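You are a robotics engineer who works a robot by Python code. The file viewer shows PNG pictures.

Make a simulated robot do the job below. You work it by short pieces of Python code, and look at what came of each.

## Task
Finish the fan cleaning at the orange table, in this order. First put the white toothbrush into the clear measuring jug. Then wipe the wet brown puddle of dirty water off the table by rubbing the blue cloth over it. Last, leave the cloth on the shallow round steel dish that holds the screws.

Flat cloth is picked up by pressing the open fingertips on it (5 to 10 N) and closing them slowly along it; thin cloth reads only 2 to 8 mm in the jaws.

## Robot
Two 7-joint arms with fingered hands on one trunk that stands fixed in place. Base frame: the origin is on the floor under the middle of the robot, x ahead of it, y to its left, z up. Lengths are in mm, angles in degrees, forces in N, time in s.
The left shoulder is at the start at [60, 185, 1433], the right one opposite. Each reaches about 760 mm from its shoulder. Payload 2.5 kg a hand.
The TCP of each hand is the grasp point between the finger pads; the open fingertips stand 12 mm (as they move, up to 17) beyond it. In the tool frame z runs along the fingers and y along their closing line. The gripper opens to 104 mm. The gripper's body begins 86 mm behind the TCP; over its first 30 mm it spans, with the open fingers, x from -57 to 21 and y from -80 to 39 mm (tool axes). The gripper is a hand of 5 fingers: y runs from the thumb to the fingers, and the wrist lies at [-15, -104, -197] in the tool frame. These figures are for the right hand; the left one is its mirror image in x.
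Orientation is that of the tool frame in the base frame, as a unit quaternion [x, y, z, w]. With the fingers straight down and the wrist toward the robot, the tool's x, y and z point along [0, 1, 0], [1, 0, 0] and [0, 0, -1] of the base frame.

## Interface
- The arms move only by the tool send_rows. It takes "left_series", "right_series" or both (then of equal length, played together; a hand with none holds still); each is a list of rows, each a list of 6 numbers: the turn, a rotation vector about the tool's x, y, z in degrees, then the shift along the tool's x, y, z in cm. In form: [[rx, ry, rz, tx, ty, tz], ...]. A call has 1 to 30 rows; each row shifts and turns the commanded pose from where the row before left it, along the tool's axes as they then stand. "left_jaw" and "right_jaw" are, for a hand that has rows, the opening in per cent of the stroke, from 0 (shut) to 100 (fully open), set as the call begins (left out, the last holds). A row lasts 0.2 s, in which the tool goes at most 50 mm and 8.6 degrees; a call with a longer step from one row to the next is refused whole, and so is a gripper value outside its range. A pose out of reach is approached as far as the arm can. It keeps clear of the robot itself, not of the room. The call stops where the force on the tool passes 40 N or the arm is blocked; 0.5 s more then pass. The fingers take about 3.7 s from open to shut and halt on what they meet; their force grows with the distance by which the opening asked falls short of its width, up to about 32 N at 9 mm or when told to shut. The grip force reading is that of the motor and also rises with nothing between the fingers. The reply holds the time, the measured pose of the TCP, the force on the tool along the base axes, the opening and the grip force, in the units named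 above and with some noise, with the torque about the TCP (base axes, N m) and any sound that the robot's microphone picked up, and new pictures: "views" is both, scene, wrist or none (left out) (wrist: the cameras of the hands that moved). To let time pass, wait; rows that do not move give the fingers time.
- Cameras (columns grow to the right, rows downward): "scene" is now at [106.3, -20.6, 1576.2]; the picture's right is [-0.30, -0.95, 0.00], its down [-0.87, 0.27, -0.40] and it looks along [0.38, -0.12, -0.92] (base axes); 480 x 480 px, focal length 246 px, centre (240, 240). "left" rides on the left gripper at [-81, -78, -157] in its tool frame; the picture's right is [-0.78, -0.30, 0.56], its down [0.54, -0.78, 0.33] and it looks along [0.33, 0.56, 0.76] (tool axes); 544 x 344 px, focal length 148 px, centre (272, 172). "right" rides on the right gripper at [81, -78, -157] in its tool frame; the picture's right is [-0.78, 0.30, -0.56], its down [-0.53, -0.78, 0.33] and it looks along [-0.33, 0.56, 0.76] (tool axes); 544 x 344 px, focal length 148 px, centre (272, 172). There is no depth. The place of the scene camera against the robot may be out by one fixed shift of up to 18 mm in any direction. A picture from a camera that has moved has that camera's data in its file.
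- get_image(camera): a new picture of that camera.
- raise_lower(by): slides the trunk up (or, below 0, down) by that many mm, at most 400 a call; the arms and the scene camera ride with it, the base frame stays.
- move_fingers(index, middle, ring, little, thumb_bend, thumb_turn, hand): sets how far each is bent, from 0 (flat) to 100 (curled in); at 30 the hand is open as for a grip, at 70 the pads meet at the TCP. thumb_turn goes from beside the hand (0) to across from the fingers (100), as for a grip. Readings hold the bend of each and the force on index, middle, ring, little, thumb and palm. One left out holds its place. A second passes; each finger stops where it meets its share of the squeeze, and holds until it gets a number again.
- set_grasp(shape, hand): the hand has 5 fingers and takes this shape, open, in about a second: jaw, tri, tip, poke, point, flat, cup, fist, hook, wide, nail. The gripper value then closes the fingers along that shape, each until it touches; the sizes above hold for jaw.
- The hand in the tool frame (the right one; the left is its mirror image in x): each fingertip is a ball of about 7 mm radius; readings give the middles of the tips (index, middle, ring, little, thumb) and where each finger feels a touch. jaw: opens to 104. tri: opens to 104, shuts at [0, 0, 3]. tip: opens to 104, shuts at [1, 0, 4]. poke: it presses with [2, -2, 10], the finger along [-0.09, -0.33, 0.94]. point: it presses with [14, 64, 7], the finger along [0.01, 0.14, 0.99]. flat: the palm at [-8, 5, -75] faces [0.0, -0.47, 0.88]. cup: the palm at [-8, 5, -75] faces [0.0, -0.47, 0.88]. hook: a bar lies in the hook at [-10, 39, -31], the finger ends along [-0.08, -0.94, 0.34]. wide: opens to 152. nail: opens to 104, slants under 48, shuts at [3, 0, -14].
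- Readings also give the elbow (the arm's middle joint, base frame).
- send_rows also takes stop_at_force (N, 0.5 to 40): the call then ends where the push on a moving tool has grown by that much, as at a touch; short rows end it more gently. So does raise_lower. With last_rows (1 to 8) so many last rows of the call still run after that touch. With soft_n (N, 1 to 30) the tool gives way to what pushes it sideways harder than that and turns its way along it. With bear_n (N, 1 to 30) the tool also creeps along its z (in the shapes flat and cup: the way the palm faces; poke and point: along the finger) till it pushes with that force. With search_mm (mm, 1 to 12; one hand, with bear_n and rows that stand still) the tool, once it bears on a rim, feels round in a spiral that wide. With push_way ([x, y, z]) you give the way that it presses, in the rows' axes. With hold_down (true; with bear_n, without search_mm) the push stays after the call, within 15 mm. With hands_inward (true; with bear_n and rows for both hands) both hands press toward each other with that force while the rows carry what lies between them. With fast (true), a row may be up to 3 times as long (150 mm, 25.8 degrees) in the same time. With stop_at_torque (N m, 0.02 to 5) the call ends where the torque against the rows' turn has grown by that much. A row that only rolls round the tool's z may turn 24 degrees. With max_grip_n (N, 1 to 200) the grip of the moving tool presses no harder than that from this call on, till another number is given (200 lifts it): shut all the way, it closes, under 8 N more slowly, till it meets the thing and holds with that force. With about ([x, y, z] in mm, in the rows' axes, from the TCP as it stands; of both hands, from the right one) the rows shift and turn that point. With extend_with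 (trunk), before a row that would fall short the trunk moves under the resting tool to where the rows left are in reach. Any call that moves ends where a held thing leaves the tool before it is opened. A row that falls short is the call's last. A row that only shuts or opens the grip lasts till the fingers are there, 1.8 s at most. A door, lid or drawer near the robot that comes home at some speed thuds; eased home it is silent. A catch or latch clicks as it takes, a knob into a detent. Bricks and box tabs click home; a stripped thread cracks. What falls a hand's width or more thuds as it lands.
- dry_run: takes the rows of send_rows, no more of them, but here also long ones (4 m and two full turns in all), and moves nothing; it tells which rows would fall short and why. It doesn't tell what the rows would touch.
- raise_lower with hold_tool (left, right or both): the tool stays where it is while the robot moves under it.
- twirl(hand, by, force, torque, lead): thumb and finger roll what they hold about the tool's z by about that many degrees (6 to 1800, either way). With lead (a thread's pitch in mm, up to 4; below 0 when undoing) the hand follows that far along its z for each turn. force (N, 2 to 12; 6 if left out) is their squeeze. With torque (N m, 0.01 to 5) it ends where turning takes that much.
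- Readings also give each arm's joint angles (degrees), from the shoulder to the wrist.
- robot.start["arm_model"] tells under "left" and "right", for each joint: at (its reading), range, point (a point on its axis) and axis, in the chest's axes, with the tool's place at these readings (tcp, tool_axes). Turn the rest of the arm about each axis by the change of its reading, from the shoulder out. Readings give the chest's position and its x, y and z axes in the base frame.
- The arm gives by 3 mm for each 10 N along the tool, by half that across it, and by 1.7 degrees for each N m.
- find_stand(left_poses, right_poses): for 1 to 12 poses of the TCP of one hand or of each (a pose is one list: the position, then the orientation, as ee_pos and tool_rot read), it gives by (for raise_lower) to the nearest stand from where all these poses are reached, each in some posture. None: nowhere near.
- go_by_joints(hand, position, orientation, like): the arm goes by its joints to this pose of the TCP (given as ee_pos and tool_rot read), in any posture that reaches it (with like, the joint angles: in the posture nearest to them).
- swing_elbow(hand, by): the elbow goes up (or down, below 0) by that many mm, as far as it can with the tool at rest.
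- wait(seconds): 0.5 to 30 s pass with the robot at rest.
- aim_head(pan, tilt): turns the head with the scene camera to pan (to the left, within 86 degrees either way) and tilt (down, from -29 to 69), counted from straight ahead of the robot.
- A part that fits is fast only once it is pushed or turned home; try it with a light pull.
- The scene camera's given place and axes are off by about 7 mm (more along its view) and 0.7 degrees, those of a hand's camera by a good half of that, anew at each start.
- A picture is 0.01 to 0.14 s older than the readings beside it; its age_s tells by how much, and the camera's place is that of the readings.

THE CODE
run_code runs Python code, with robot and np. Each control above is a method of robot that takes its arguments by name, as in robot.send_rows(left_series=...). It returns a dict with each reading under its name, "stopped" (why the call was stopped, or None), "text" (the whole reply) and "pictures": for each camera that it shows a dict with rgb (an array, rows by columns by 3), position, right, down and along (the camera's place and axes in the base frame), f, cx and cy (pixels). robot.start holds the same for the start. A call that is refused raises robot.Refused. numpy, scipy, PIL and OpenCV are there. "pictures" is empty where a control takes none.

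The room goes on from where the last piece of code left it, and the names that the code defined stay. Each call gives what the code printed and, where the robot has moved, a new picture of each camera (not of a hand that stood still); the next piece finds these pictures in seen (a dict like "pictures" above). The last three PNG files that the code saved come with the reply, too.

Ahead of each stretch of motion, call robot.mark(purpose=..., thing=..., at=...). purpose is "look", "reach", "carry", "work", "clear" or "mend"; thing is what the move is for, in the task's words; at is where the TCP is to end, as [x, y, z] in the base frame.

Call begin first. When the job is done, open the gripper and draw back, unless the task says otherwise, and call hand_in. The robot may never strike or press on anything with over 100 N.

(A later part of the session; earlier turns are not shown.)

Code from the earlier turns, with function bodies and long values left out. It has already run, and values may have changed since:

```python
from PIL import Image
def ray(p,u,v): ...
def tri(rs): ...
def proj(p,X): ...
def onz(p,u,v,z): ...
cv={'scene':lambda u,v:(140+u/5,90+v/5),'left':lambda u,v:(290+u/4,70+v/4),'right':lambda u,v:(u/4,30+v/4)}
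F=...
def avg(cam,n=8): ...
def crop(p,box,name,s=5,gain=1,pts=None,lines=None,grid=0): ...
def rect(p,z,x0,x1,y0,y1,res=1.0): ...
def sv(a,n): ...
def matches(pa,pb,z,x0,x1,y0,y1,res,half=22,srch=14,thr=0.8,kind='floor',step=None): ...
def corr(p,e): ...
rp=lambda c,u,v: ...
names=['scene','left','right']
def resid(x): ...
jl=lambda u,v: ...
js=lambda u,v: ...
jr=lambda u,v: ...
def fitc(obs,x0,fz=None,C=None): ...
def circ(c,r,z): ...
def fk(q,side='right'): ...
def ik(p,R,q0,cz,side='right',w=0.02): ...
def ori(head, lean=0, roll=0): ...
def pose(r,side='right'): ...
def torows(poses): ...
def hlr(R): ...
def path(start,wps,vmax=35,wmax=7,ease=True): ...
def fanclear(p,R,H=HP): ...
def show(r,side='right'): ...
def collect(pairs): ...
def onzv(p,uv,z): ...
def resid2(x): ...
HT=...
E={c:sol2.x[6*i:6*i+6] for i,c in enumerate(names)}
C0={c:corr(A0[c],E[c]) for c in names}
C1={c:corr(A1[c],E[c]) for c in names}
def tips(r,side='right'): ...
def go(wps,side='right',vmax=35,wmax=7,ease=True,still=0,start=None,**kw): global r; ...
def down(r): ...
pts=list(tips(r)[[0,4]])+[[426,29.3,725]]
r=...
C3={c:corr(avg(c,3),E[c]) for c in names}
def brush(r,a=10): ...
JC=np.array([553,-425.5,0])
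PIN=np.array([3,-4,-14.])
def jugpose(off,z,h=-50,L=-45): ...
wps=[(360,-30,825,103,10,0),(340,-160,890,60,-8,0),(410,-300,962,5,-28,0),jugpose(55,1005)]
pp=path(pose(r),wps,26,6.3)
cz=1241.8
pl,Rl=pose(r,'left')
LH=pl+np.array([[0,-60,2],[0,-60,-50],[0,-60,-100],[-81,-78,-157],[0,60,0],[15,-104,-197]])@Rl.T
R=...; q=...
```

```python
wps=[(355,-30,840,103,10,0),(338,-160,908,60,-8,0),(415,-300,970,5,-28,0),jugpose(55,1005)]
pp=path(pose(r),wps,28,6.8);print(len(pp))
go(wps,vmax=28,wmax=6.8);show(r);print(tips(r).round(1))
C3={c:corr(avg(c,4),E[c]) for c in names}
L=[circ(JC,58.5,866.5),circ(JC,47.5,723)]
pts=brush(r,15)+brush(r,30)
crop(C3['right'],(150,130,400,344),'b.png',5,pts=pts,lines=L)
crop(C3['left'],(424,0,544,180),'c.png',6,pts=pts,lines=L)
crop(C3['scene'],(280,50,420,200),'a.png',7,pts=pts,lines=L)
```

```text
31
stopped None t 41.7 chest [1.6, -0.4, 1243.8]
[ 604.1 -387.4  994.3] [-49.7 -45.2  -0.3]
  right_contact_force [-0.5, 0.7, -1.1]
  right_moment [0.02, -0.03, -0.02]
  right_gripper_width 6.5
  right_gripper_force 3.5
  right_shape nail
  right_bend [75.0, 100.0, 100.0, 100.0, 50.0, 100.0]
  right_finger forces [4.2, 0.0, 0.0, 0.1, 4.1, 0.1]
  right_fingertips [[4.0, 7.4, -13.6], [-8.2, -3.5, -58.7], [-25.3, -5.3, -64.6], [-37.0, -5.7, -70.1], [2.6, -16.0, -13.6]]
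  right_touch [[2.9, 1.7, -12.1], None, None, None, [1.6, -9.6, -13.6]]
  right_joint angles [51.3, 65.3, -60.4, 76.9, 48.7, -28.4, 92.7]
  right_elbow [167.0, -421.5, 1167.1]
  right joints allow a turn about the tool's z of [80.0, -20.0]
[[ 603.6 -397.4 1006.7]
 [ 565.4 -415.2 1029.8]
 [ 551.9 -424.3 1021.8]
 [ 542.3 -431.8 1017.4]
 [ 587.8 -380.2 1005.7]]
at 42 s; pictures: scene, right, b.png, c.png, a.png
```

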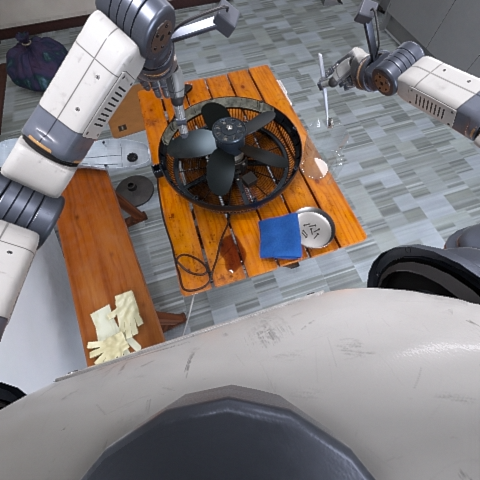

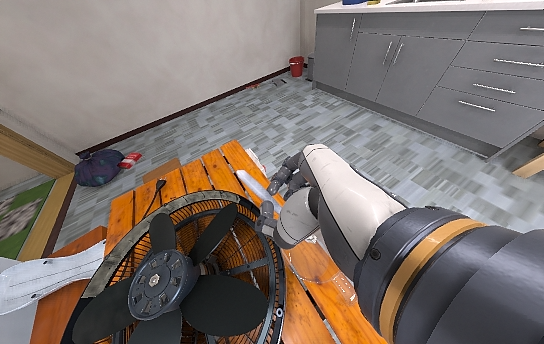

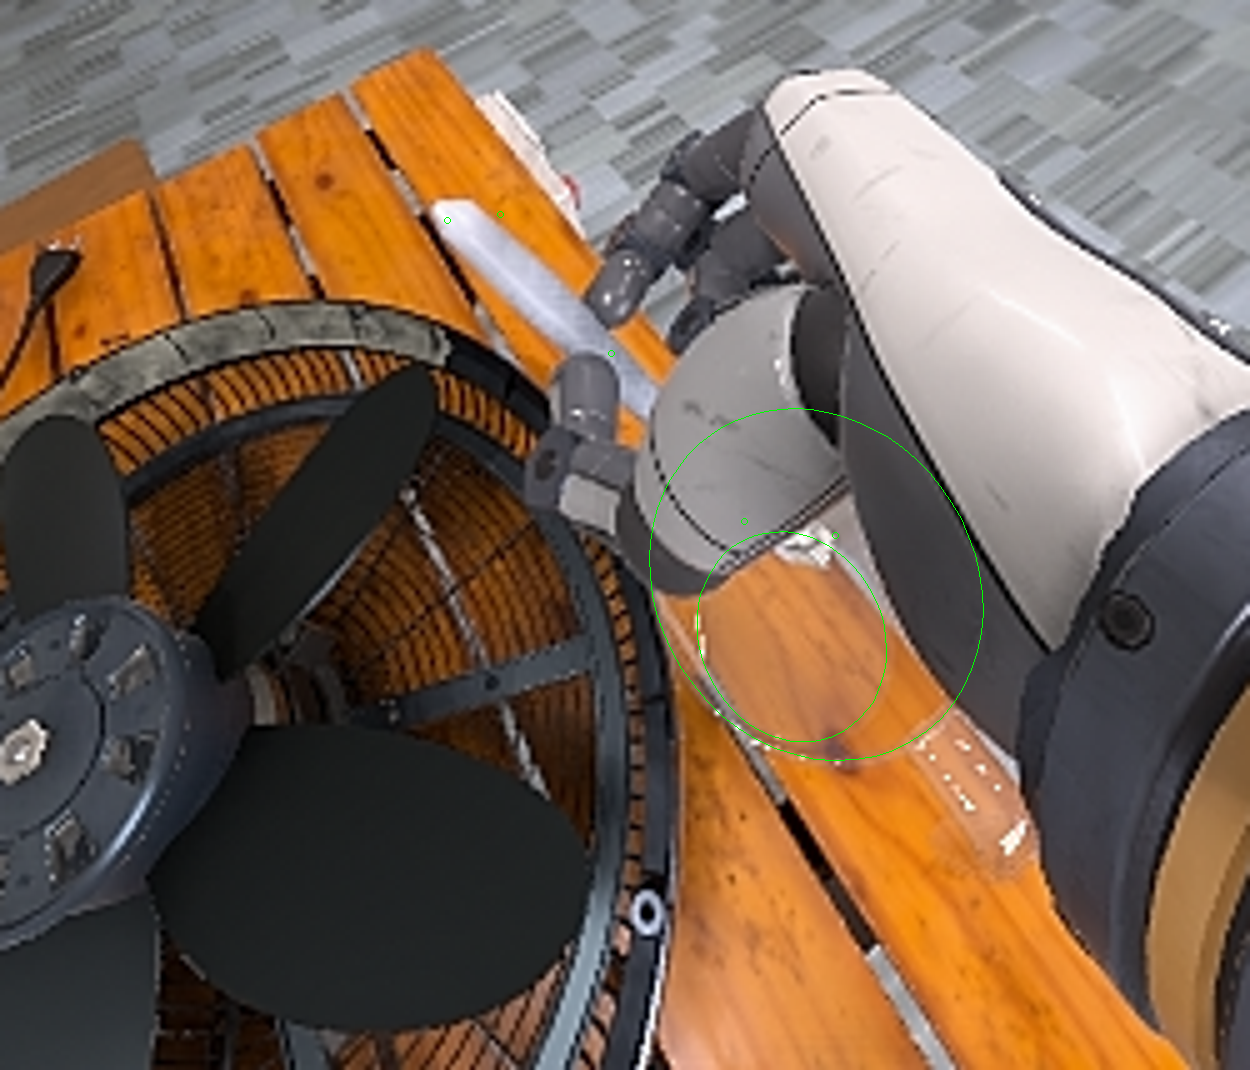

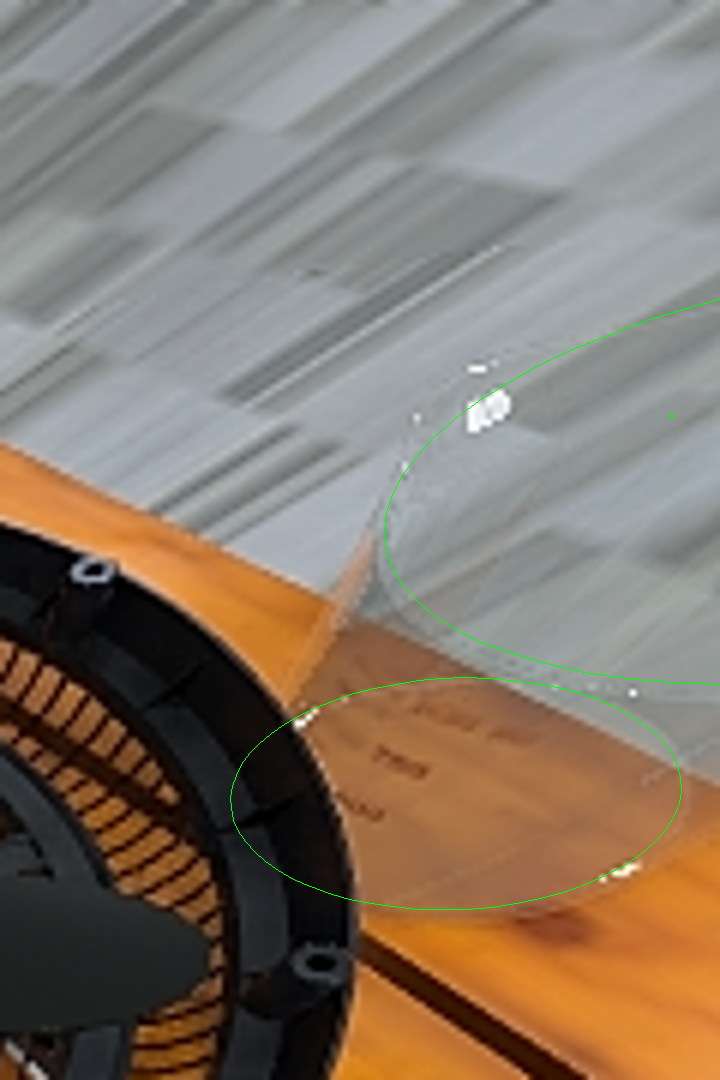

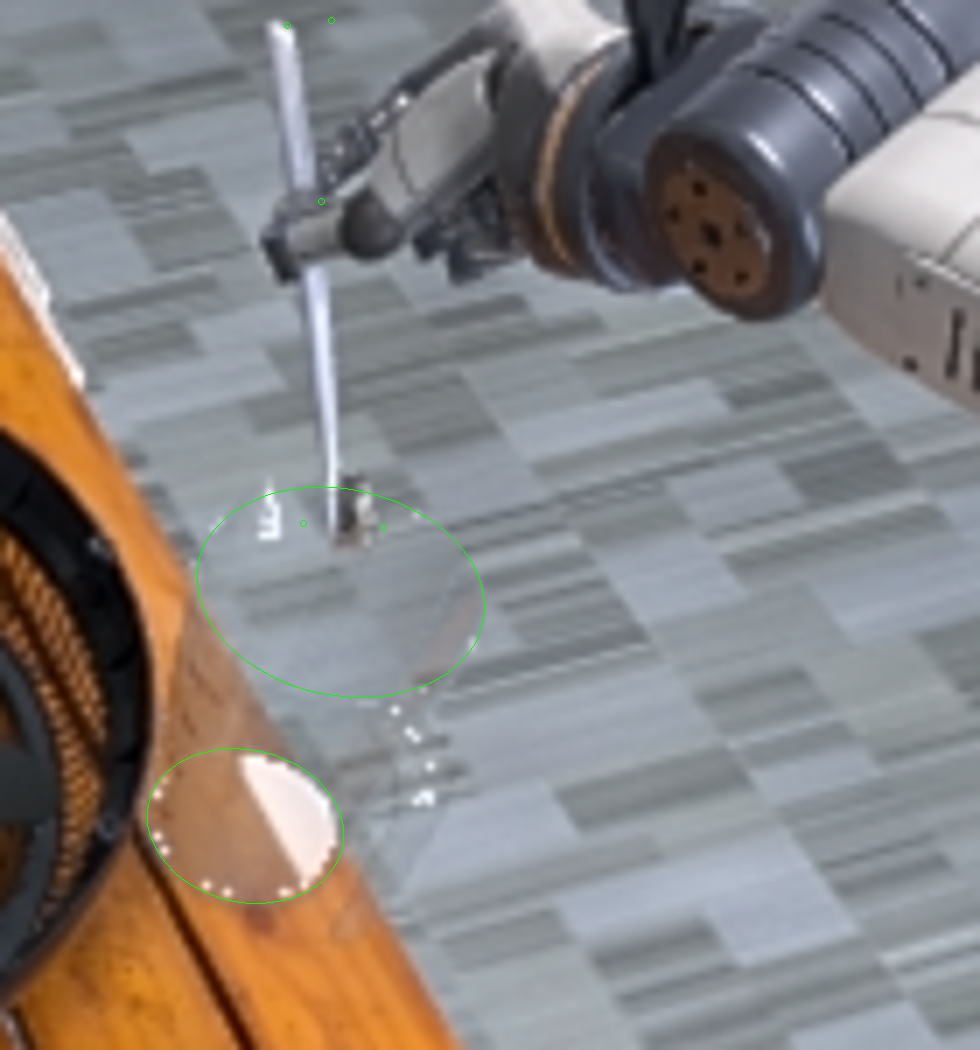

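```python
p,R=pose(r)
X,e=tri([ray(C3['scene'],280+335/7,50+540/7),ray(C3['right'],150+815/5,130+560/5)]);print('tip',X.round(0),e,(R.T@(X-p)).round(0))
go([jugpose(34,935),jugpose(25,900)],vmax=16)
go([jugpose(22,885)],vmax=5,ease=False,stop_at_force=3);show(r);print(tips(r).round(1))
C3={c:corr(avg(c,4),E[c]) for c in names}
pts=brush(r,20)
crop(C3['right'],(200,130,420,344),'b.png',5,pts=pts,lines=L)
crop(C3['left'],(424,0,544,180),'c.png',6,pts=pts,lines=L)
crop(C3['scene'],(280,80,400,200),'a.png',8,pts=pts,lines=L)
```

```text
tip [ 551. -418.  893.] [4.7, 4.7] [-114.  -11.   28.]
stopped None t 45.1 chest [1.6, -0.4, 1243.8]
[ 579.2 -409.5  873.5] [-50.1 -45.    0.2]
  right_contact_force [-0.4, 0.0, 0.7]
  right_moment [0.0, -0.04, 0.03]
  right_gripper_width 7.1
  right_gripper_force 4.2
  right_shape nail
  right_bend [75.0, 98.0, 100.0, 100.0, 50.0, 100.0]
  right_finger forces [3.8, 0.0, 0.1, 0.1, 3.8, 0.0]
  right_fingertips [[4.0, 7.4, -13.6], [-8.1, -2.9, -55.3], [-25.0, -5.8, -63.3], [-35.8, -6.8, -68.0], [3.7, -15.7, -15.0]]
  right_touch [[3.1, 1.6, -12.7], None, None, None, [2.9, -9.3, -13.7]]
  right_joint angles [37.7, 57.5, -60.0, 60.5, 42.9, -9.5, 94.1]
  right_elbow [165.0, -404.2, 1122.8]
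  right joints allow a turn about the tool's z of [80.0, -40.0]
[[ 578.8 -419.6  885.9]
 [ 543.1 -436.2  906.9]
 [ 527.7 -445.3  900.6]
 [ 518.7 -451.6  896.3]
 [ 563.  -402.6  886.8]]
at 45 s; pictures: scene, right, b.png, c.png, a.png
```

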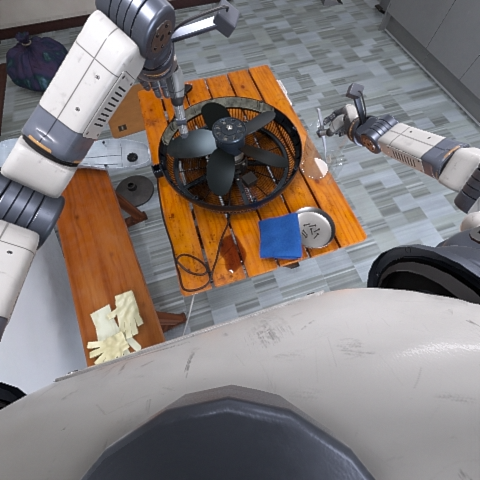

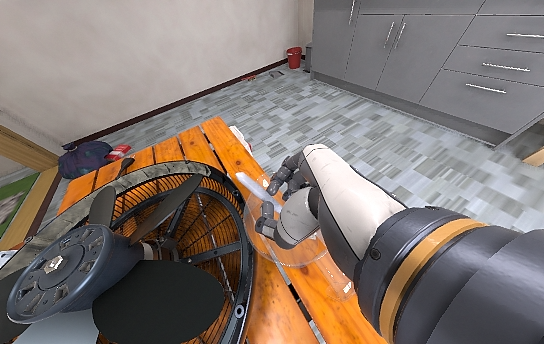

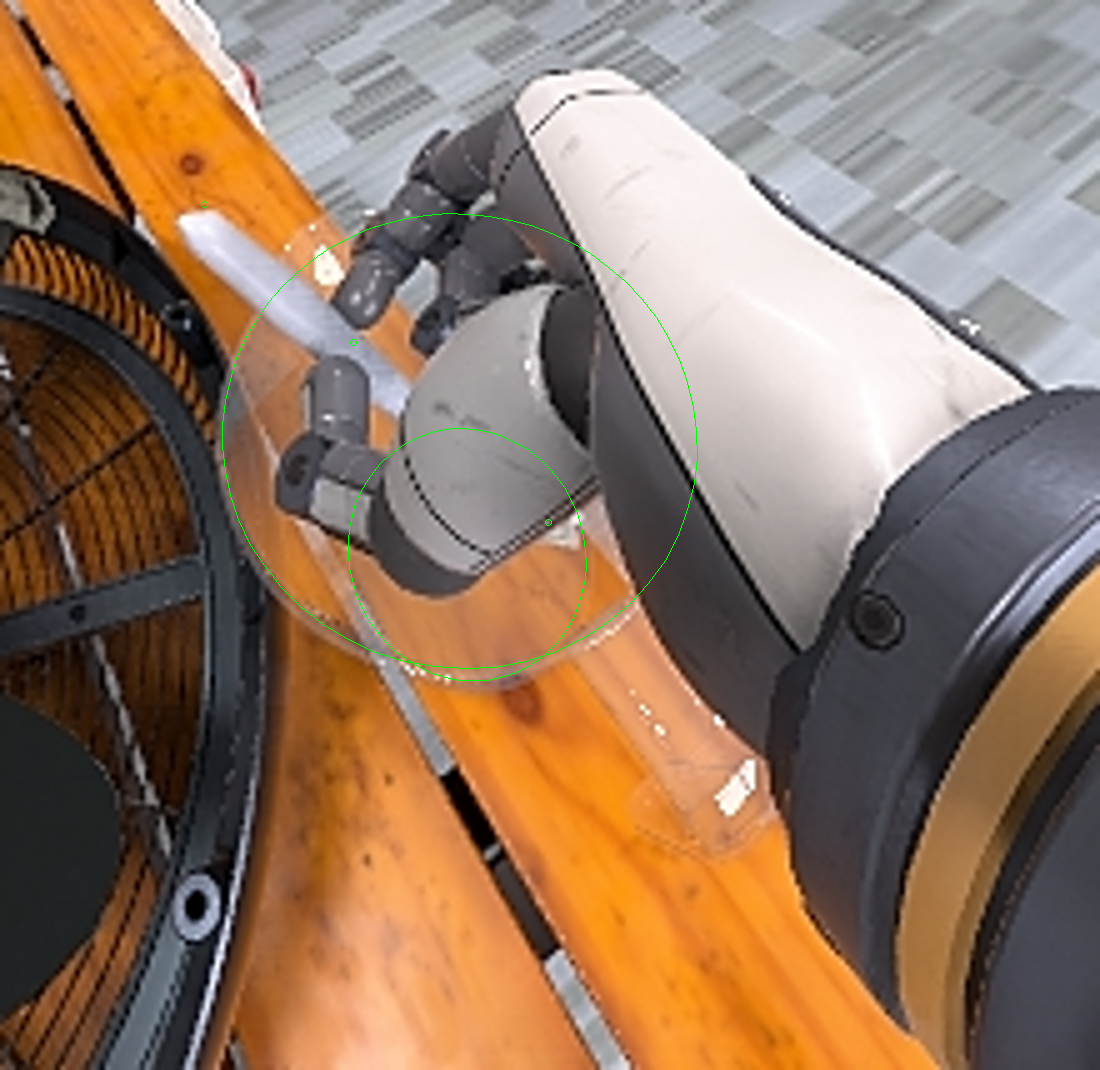

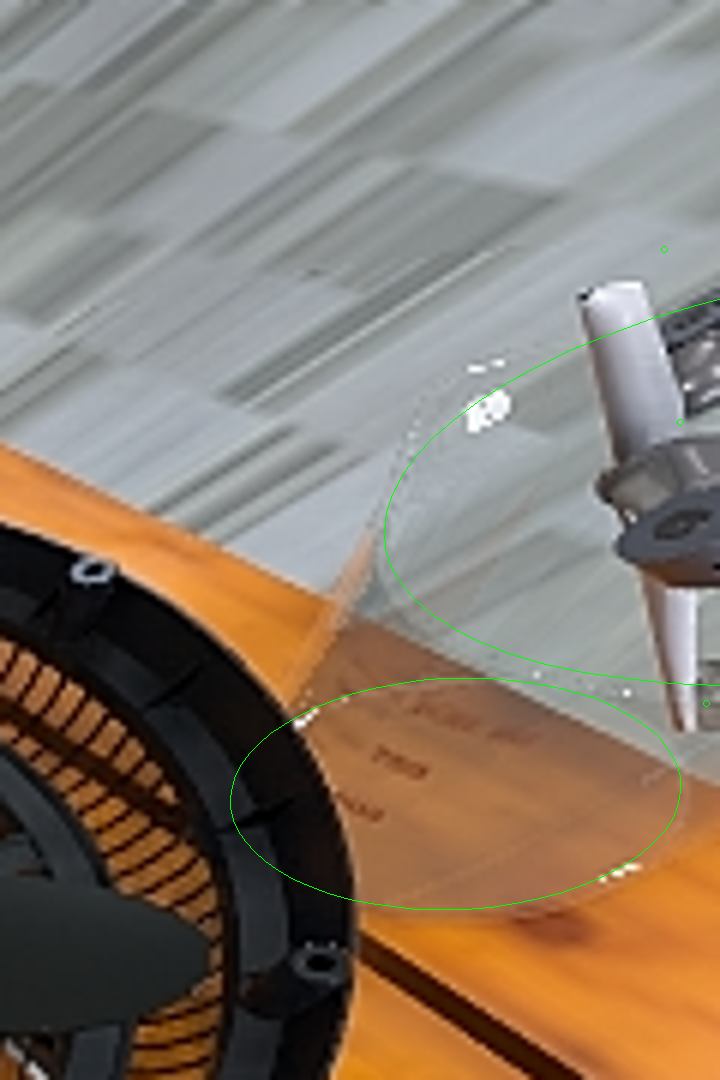

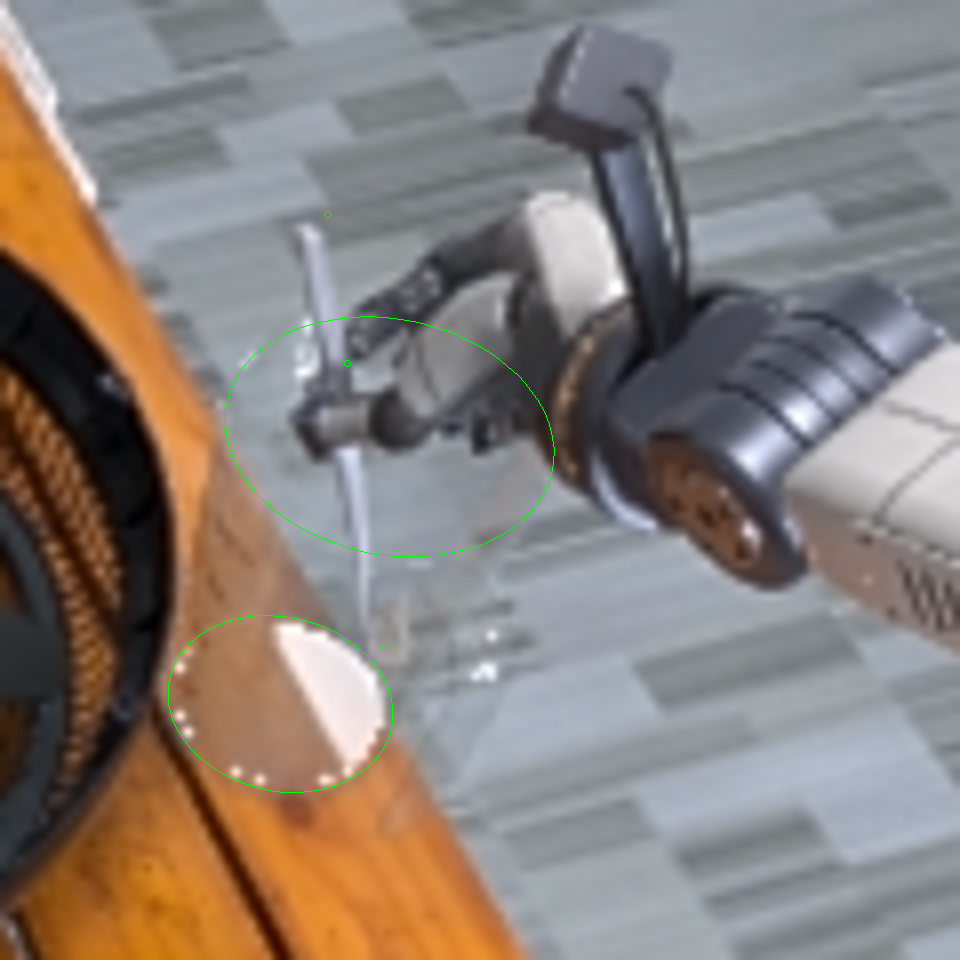

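```python
robot.mark(purpose='clear',thing='white toothbrush',at=[535,-400,950])
r=robot.send_rows(right_series=[[0.]*6]*2,right_jaw=25);show(r)
C3={c:corr(avg(c,2),E[c]) for c in names}
crop(C3['scene'],(280,80,400,200),'a.png',8,lines=L)
```

```text
stopped None t 46.6 chest [1.6, -0.4, 1243.8]
[ 579.2 -409.6  873.7] [-50.1 -45.1   0. ]
  right_contact_force [-0.6, 0.0, -0.6]
  right_mean force [0.11, -0.11, 0.0]
  right_moment [-0.01, 0.0, 0.0]
  right_gripper_width 26.1
  right_gripper_force 0.0
  right_shape nail
  right_bend [71.0, 93.0, 96.0, 96.0, 50.0, 100.0]
  right_finger forces [0.0, 0.1, 0.0, 0.0, 0.0, 0.0]
  right_fingertips [[1.7, 20.7, -13.1], [-9.4, -3.8, -46.8], [-25.5, -7.4, -55.7], [-36.8, -7.9, -61.8], [1.4, -20.7, -16.0]]
  right_joint angles [37.7, 57.5, -60.0, 60.5, 42.8, -9.5, 94.1]
  right_elbow [165.9, -401.6, 1123.2]
  right joints allow a turn about the tool's z of [80.0, -40.0]
at 47 s; pictures: scene, right, a.png
```

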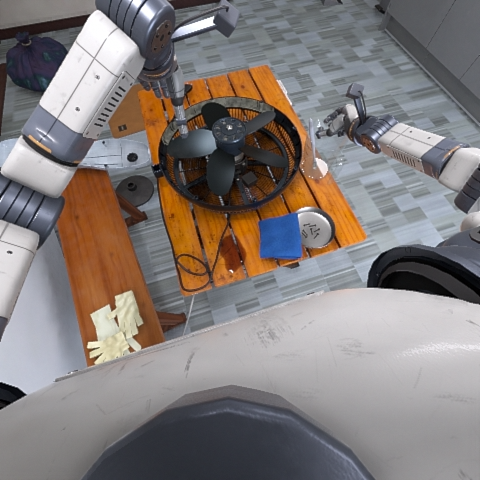

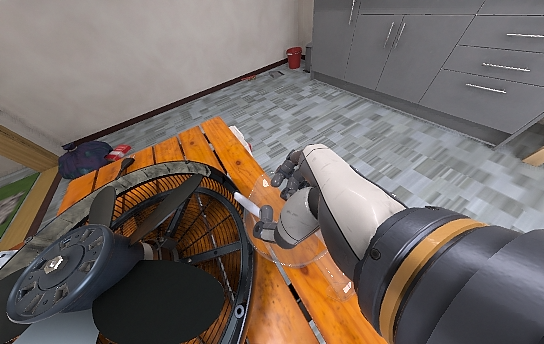

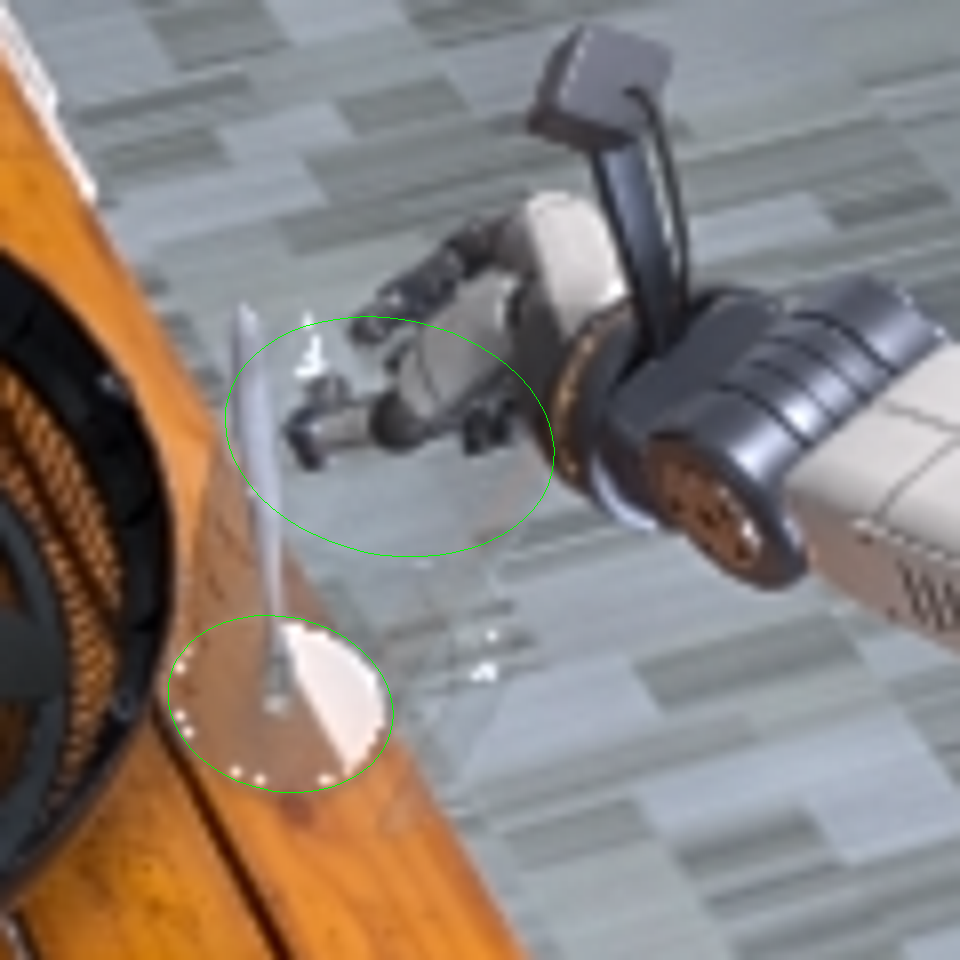

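```python
for k in('c1','c2','c3','c4'):
    print(k,tri([ray(C0[c],*cv[c](*uv)) for c,uv in F[k].items()])[0].round(0))
wps=[(555,-418,930,-48,-42),(440,-340,925,-33,-20),(344,-190,800,-17,0)]
pp=path(pose(r),wps,32,6);print(len(pp),[fanclear(p,R,HT)[0] for p,R in pp])
d=robot.dry_run(right_series=torows(pp));print(d['text'])
if 'every row' in d['text']:
    robot.mark(purpose='reach',thing='blue cloth',at=[344,-190,735])
    go(wps,vmax=32,wmax=6)
    r=robot.set_grasp(shape='jaw',hand='right');show(r)
    C5={c:corr(avg(c,4),E[c]) for c in names}
    crop(C5['right'],(100,70,360,290),'b.png',5)
    sv(np.hstack([rect(C5[c],730,240,460,-390,-110,0.5) for c in names]),'a.png')
```

```text
c1 [ 415. -175.  726.]
c2 [ 389. -283.  764.]
c3 [ 263. -249.  737.]
c4 [ 297. -137.  742.]
16 [31, 38, 62, 80, 87, 94, 89, 80, 70, 59, 51, 50, 37, 18, 15, 17]
every row is in reach
right fingertips at the last pose, as now bent (base frame): [[362.0, -194.0, 813.0], [335.0, -197.0, 847.0], [328.0, -212.0, 856.0], [323.0, -223.0, 862.0], [322.0, -182.0, 815.0]]
stopped None t 50.9 chest [1.6, -0.4, 1243.3]
[ 340.9 -189.9  799.6] [-16.8   0.    0.2]
  right_contact_force [0.6, 0.0, -0.3]
  right_moment [-0.01, 0.0, 0.0]
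  right_gripper_width 94.3
  right_gripper_force 0.1
  right_shape jaw
  right_bend [33.0, 32.0, 36.0, 43.0, 36.0, 98.0]
  right_finger forces [0.0, 0.0, 0.0, 0.0, 0.0, 0.0]
  right_fingertips [[5.3, 56.0, 4.1], [-11.6, 55.5, 4.2], [-27.7, 51.7, 2.2], [-44.6, 45.3, -13.7], [0.9, -57.4, 1.8]]
  right_joint angles [28.5, 55.5, -81.2, 119.3, -0.7, -73.5, 98.9]
  right_elbow [142.3, -396.0, 1097.3]
at 55 s; pictures: scene, right, b.png, a.png
```

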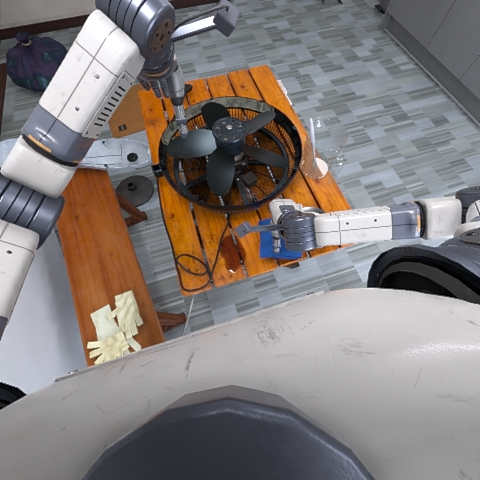

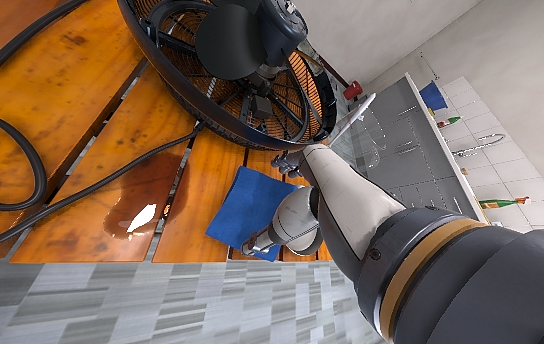

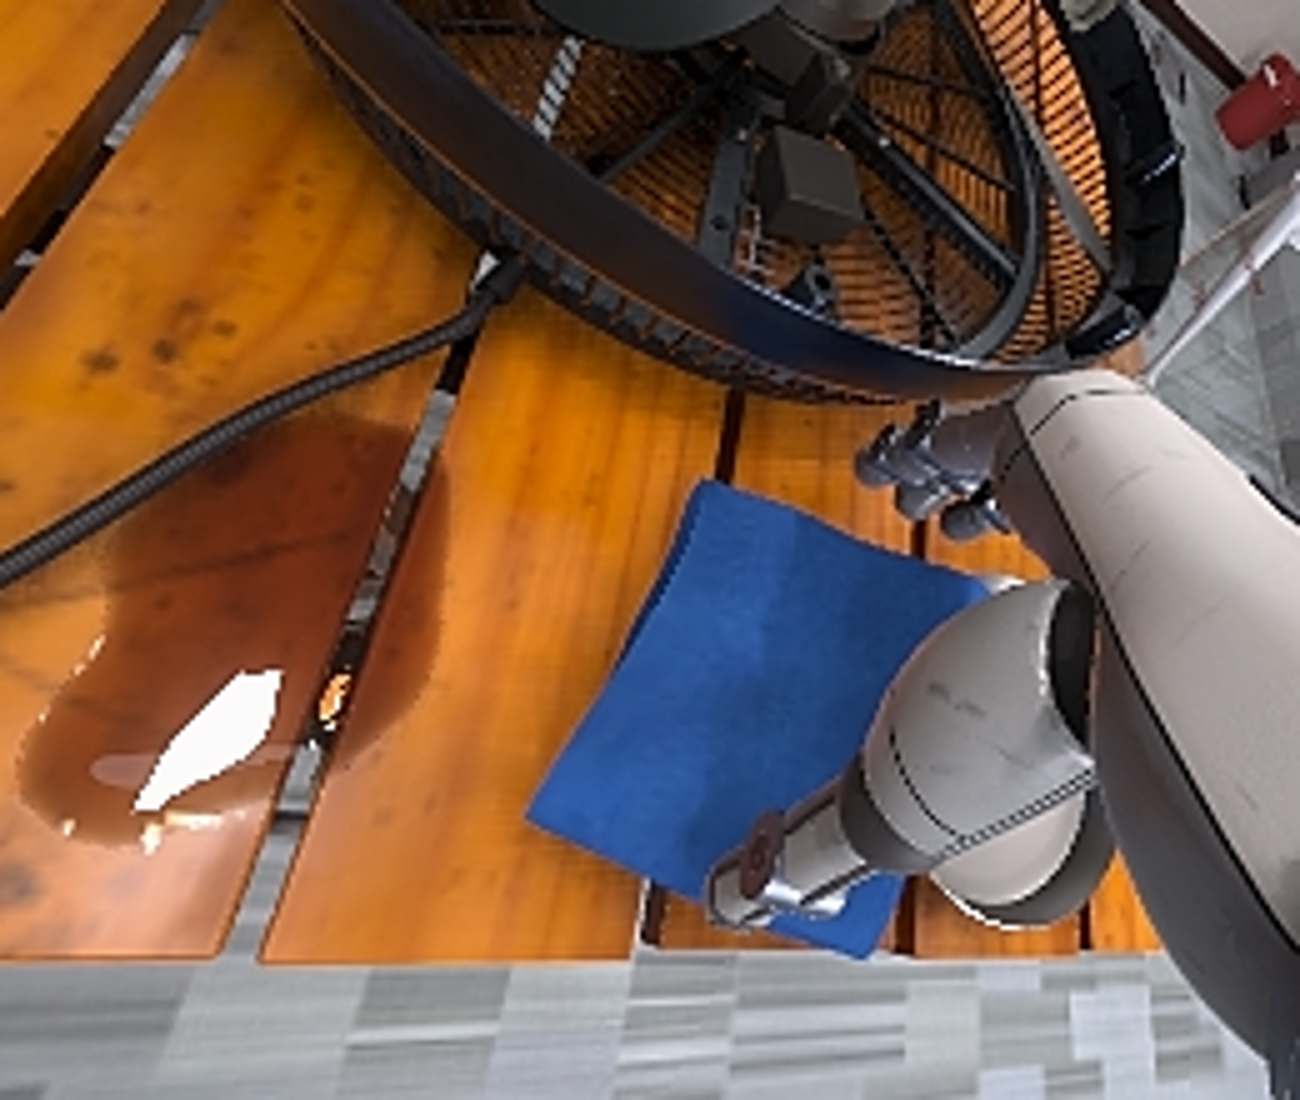

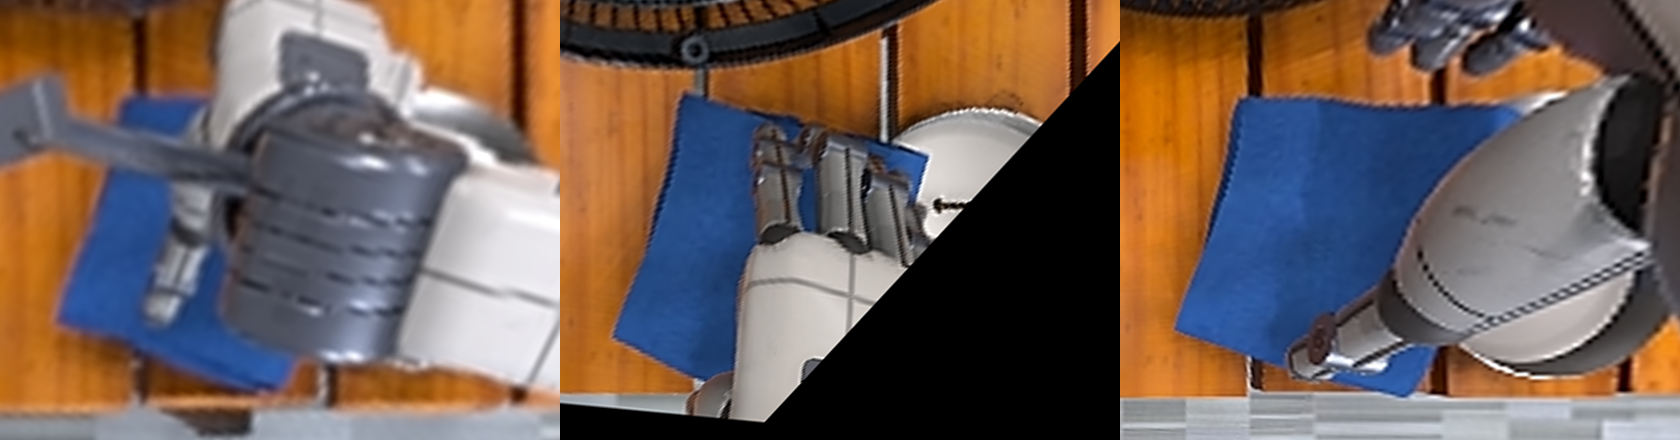

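```python
def cropg(p,box,name,s):
    a=np.asarray(p['rgb'],float)[box[1]:box[3],box[0]:box[2]]
    a=(a-[10,30,60])*[2.2,2.6,2.0]
    im=Image.fromarray(np.clip(a,0,255).astype(np.uint8));im.resize((im.width*s,im.height*s),Image.BICUBIC).save(name)
cropg(C5['right'],(195,155,310,270),'a.png',9)
cropg(C1['left'],(410,220,544,335),'b.png',8)
cropg(C1['scene'],(250,208,312,270),'c.png',14)
print(tri([ray(C5['right'],100+527/5,70+820/5),ray(C1['right'],40+371/5,30+741/5),ray(C0['left'],*cv['left'](558,872))]))
print(tri([ray(C5['right'],100+712/5,70+480/5),ray(C1['right'],40+668/5,30+605/5),ray(C0['left'],*cv['left'](478,677))]))
```

```text
(array([ 296.46638188, -135.82757599,  740.10575294]), [1.7, 0.9, 1.3])
(array([ 414.33124087, -174.22242407,  724.5137778 ]), [0.9, 1.7, 1.3])
at 55 s; pictures: a.png, b.png, c.png
```

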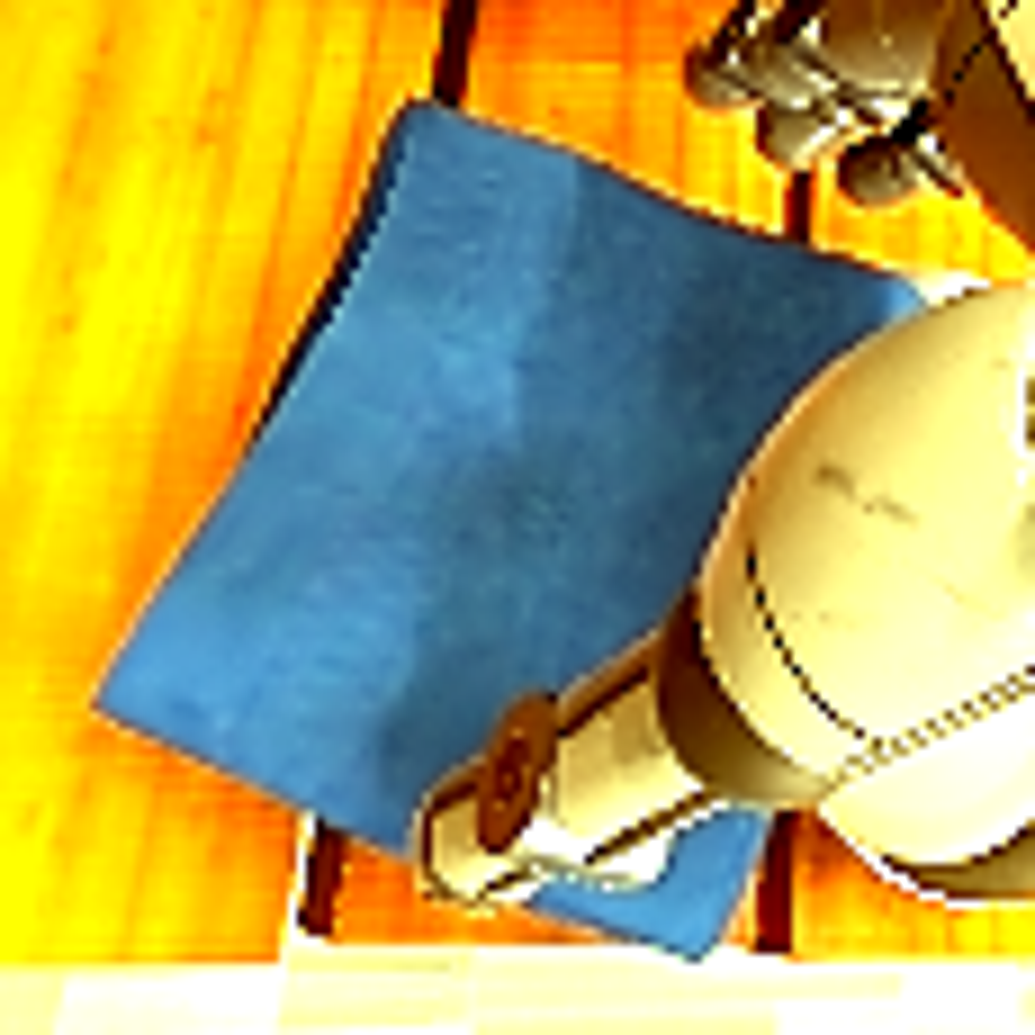

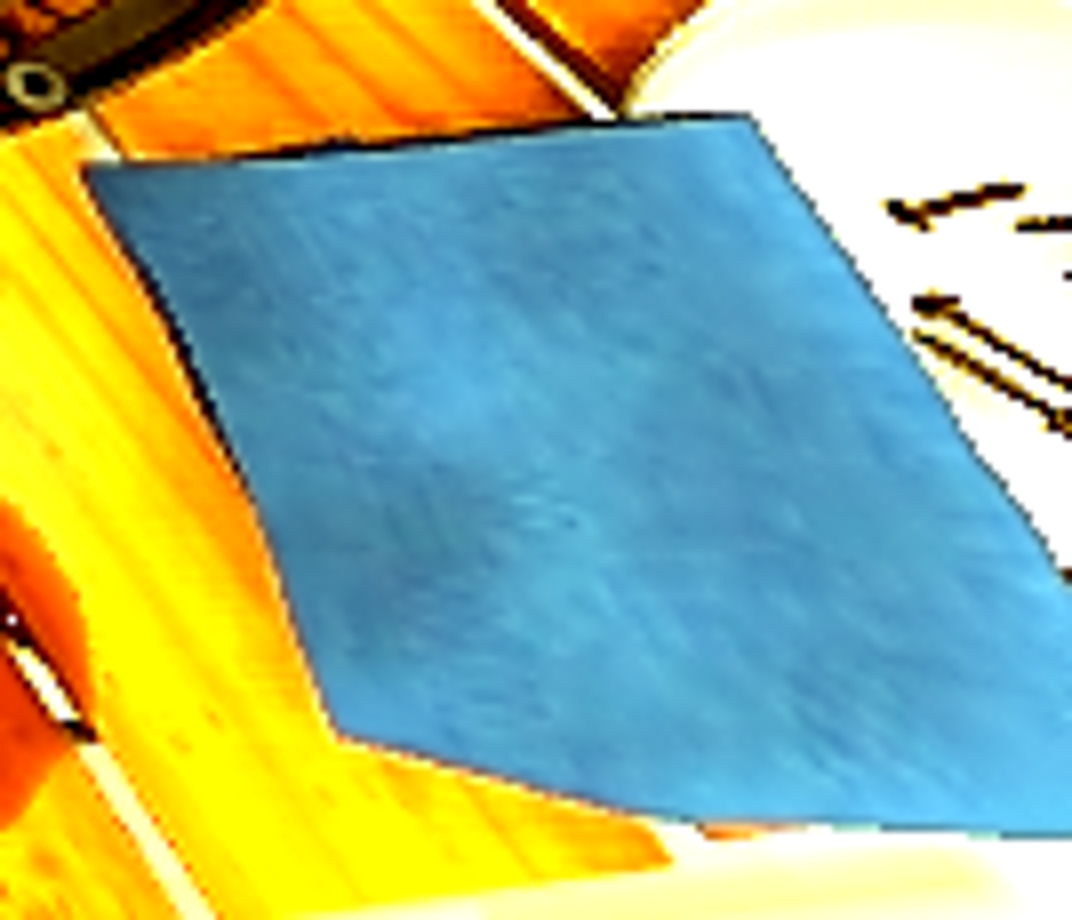

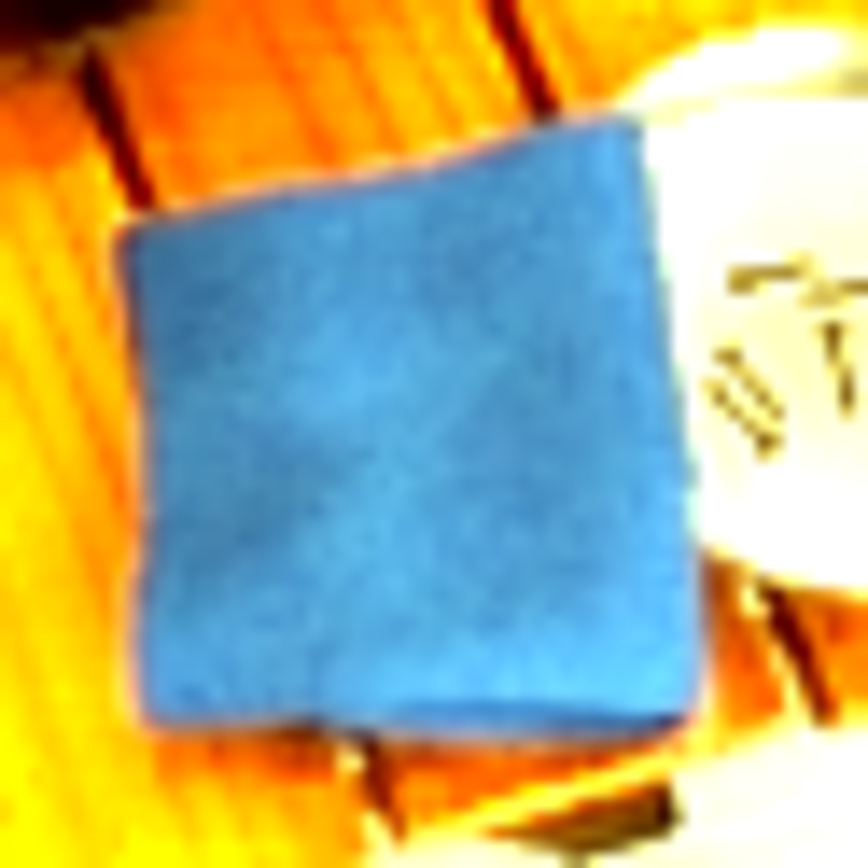

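```python
go([(347,-188,744,-17,2)],vmax=12,right_jaw=70,max_grip_n=25)
r=robot.send_rows(right_series=[[0.]*6]*6,bear_n=7);show(r);print(tips(r).round(1))
C6={c:corr(avg(c,2),E[c]) for c in names}
crop(C6['right'],(170,100,380,300),'b.png',5)
crop(C6['left'],(380,210,544,344),'c.png',6)
```

```text
stopped None t 59.7 chest [-0.3, -0.3, 1242.3]
[ 348.2 -188.7  742.7] [-16.8   1.9  -0. ]
  right_contact_force [-0.5, 0.3, 6.9]
  right_mean force [-0.24, -0.11, 4.49]
  right_moment [-0.02, -0.1, 0.02]
  right_gripper_width 71.3
  right_gripper_force 0.1
  right_shape jaw
  right_bend [42.0, 42.0, 42.0, 43.0, 43.0, 99.0]
  right_finger forces [0.0, 0.1, 0.0, 0.1, 0.1, 0.0]
  right_fingertips [[5.9, 43.3, 4.0], [-10.6, 42.9, 4.7], [-27.5, 44.0, -0.1], [-41.2, 44.7, -12.3], [0.8, -43.3, 3.0]]
  right_joint angles [26.6, 47.7, -83.6, 104.5, -5.3, -68.0, 101.1]
  right_elbow [150.3, -371.3, 1067.0]
  right joints allow a turn about the tool's z of [160.0, -350.0]
[[ 391.3 -195.7  738.5]
 [ 386.2 -211.4  738.4]
 [ 382.4 -227.7  743.7]
 [ 379.2 -240.7  756.4]
 [ 307.  -175.5  739.7]]
at 60 s; pictures: scene, right, b.png, c.png
```

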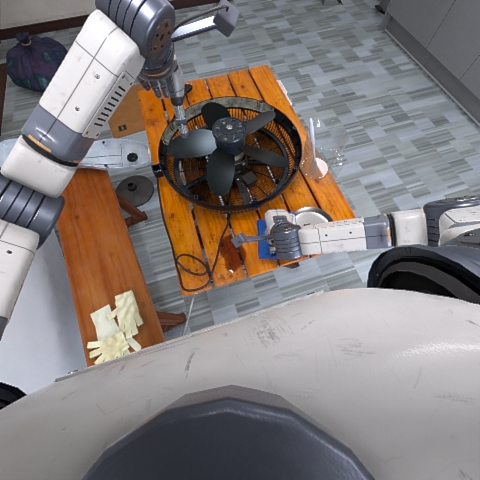

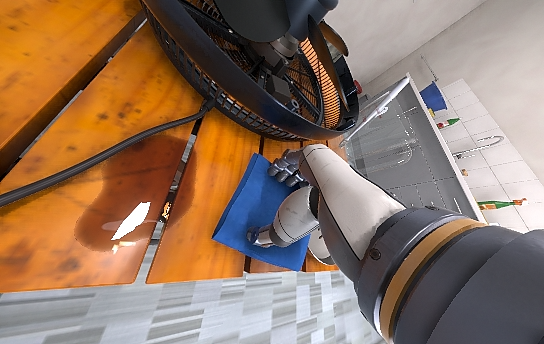

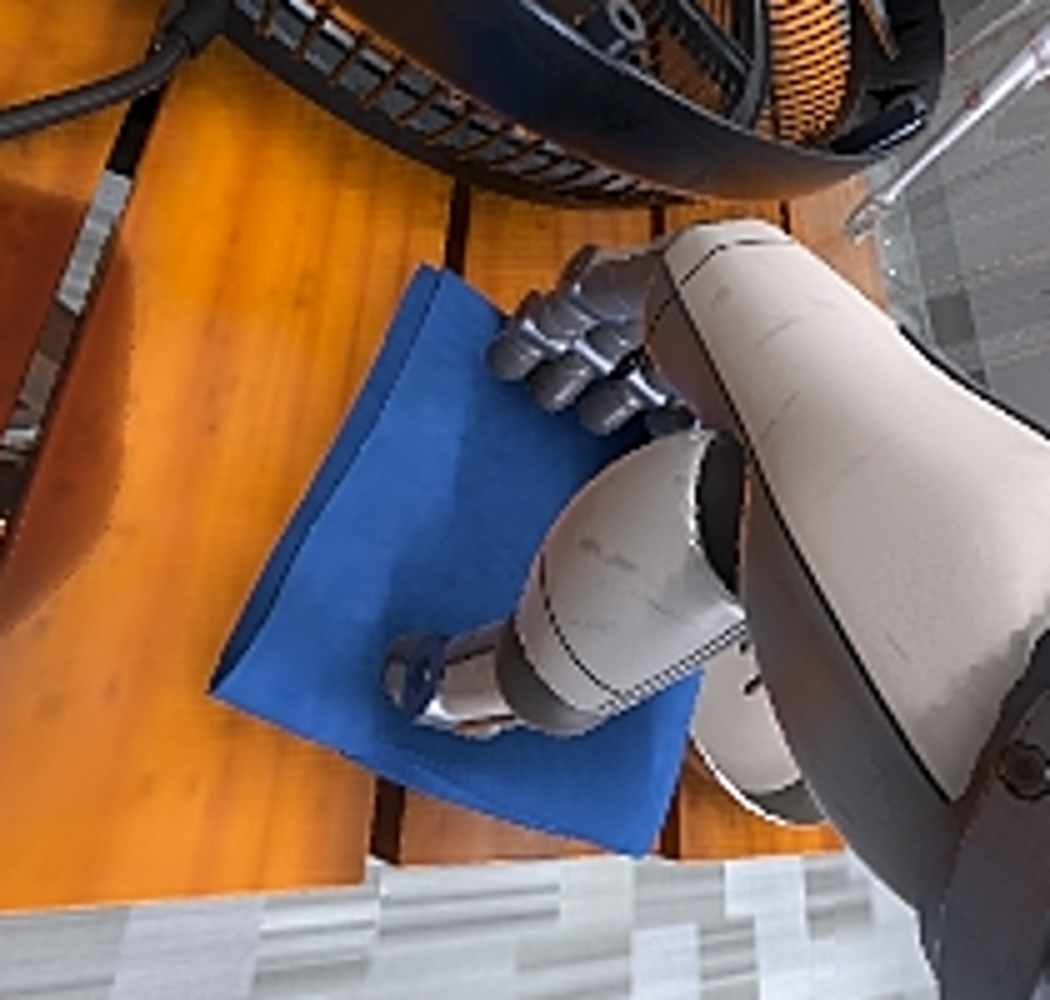

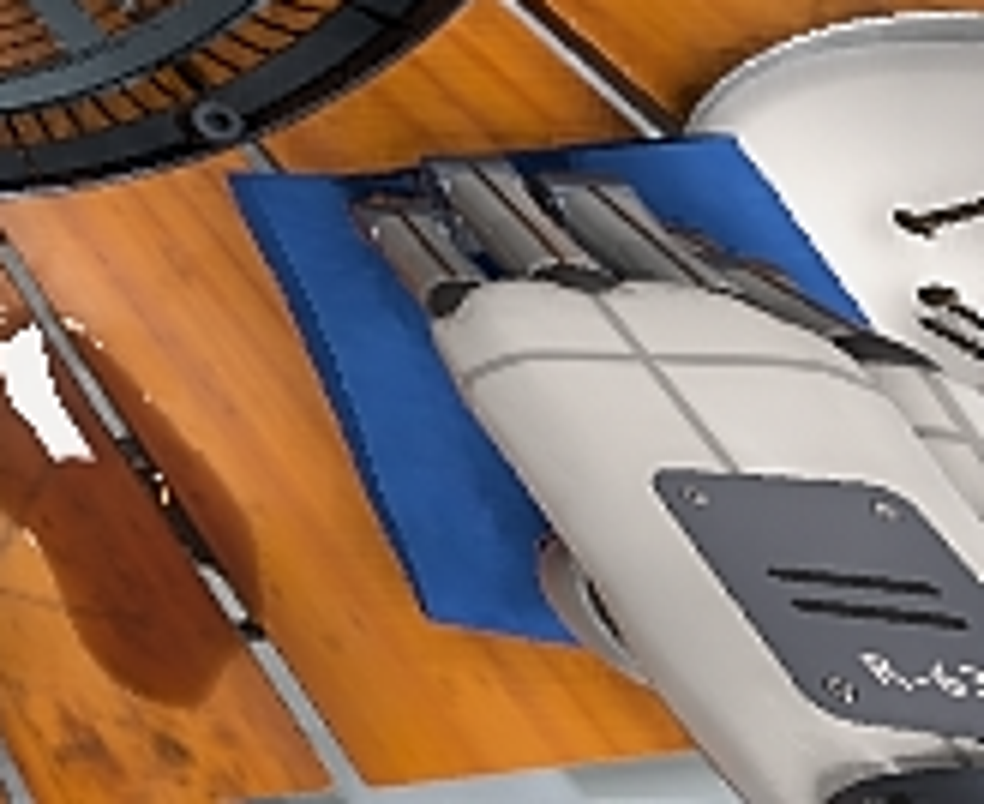

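```python
r=robot.send_rows(right_series=[[0.]*6]*14,bear_n=7,right_jaw=0,max_grip_n=20);show(r);print(tips(r).round(1))
C6={c:corr(avg(c,2),E[c]) for c in names}
crop(C6['right'],(170,100,380,300),'b.png',5)
crop(C6['left'],(380,210,544,344),'c.png',6)
```

```text
stopped None t 64.8 chest [-0.2, -0.3, 1242.2]
[ 350.8 -189.2  742.2] [-16.9   1.9  -0.1]
  right_contact_force [1.9, -0.9, 8.3]
  right_mean force [1.34, -0.7, 6.9]
  right_moment [-0.02, -0.03, 0.04]
  right_gripper_width 13.2
  right_gripper_force 20.1
  right_shape jaw
  right_bend [64.0, 64.0, 68.0, 70.0, 64.0, 100.0]
  right_finger forces [0.1, 0.1, 0.1, 0.1, 0.0, 0.0]
  right_fingertips [[6.7, 13.7, 4.2], [-11.3, 14.8, 3.7], [-28.1, 10.0, 1.1], [-43.0, 9.7, -11.8], [1.3, -12.3, 2.5]]
  right_joint angles [26.6, 47.6, -83.5, 104.2, -5.4, -67.8, 101.1]
  right_elbow [150.4, -372.1, 1067.1]
  right joints allow a turn about the tool's z of [160.0, -350.0]
[[ 365.8 -186.9  737.8]
 [ 361.6 -204.4  738.9]
 [ 352.2 -219.   742.1]
 [ 347.7 -232.7  755.5]
 [ 339.4 -184.5  739.6]]
at 65 s; pictures: scene, right, b.png, c.png
```

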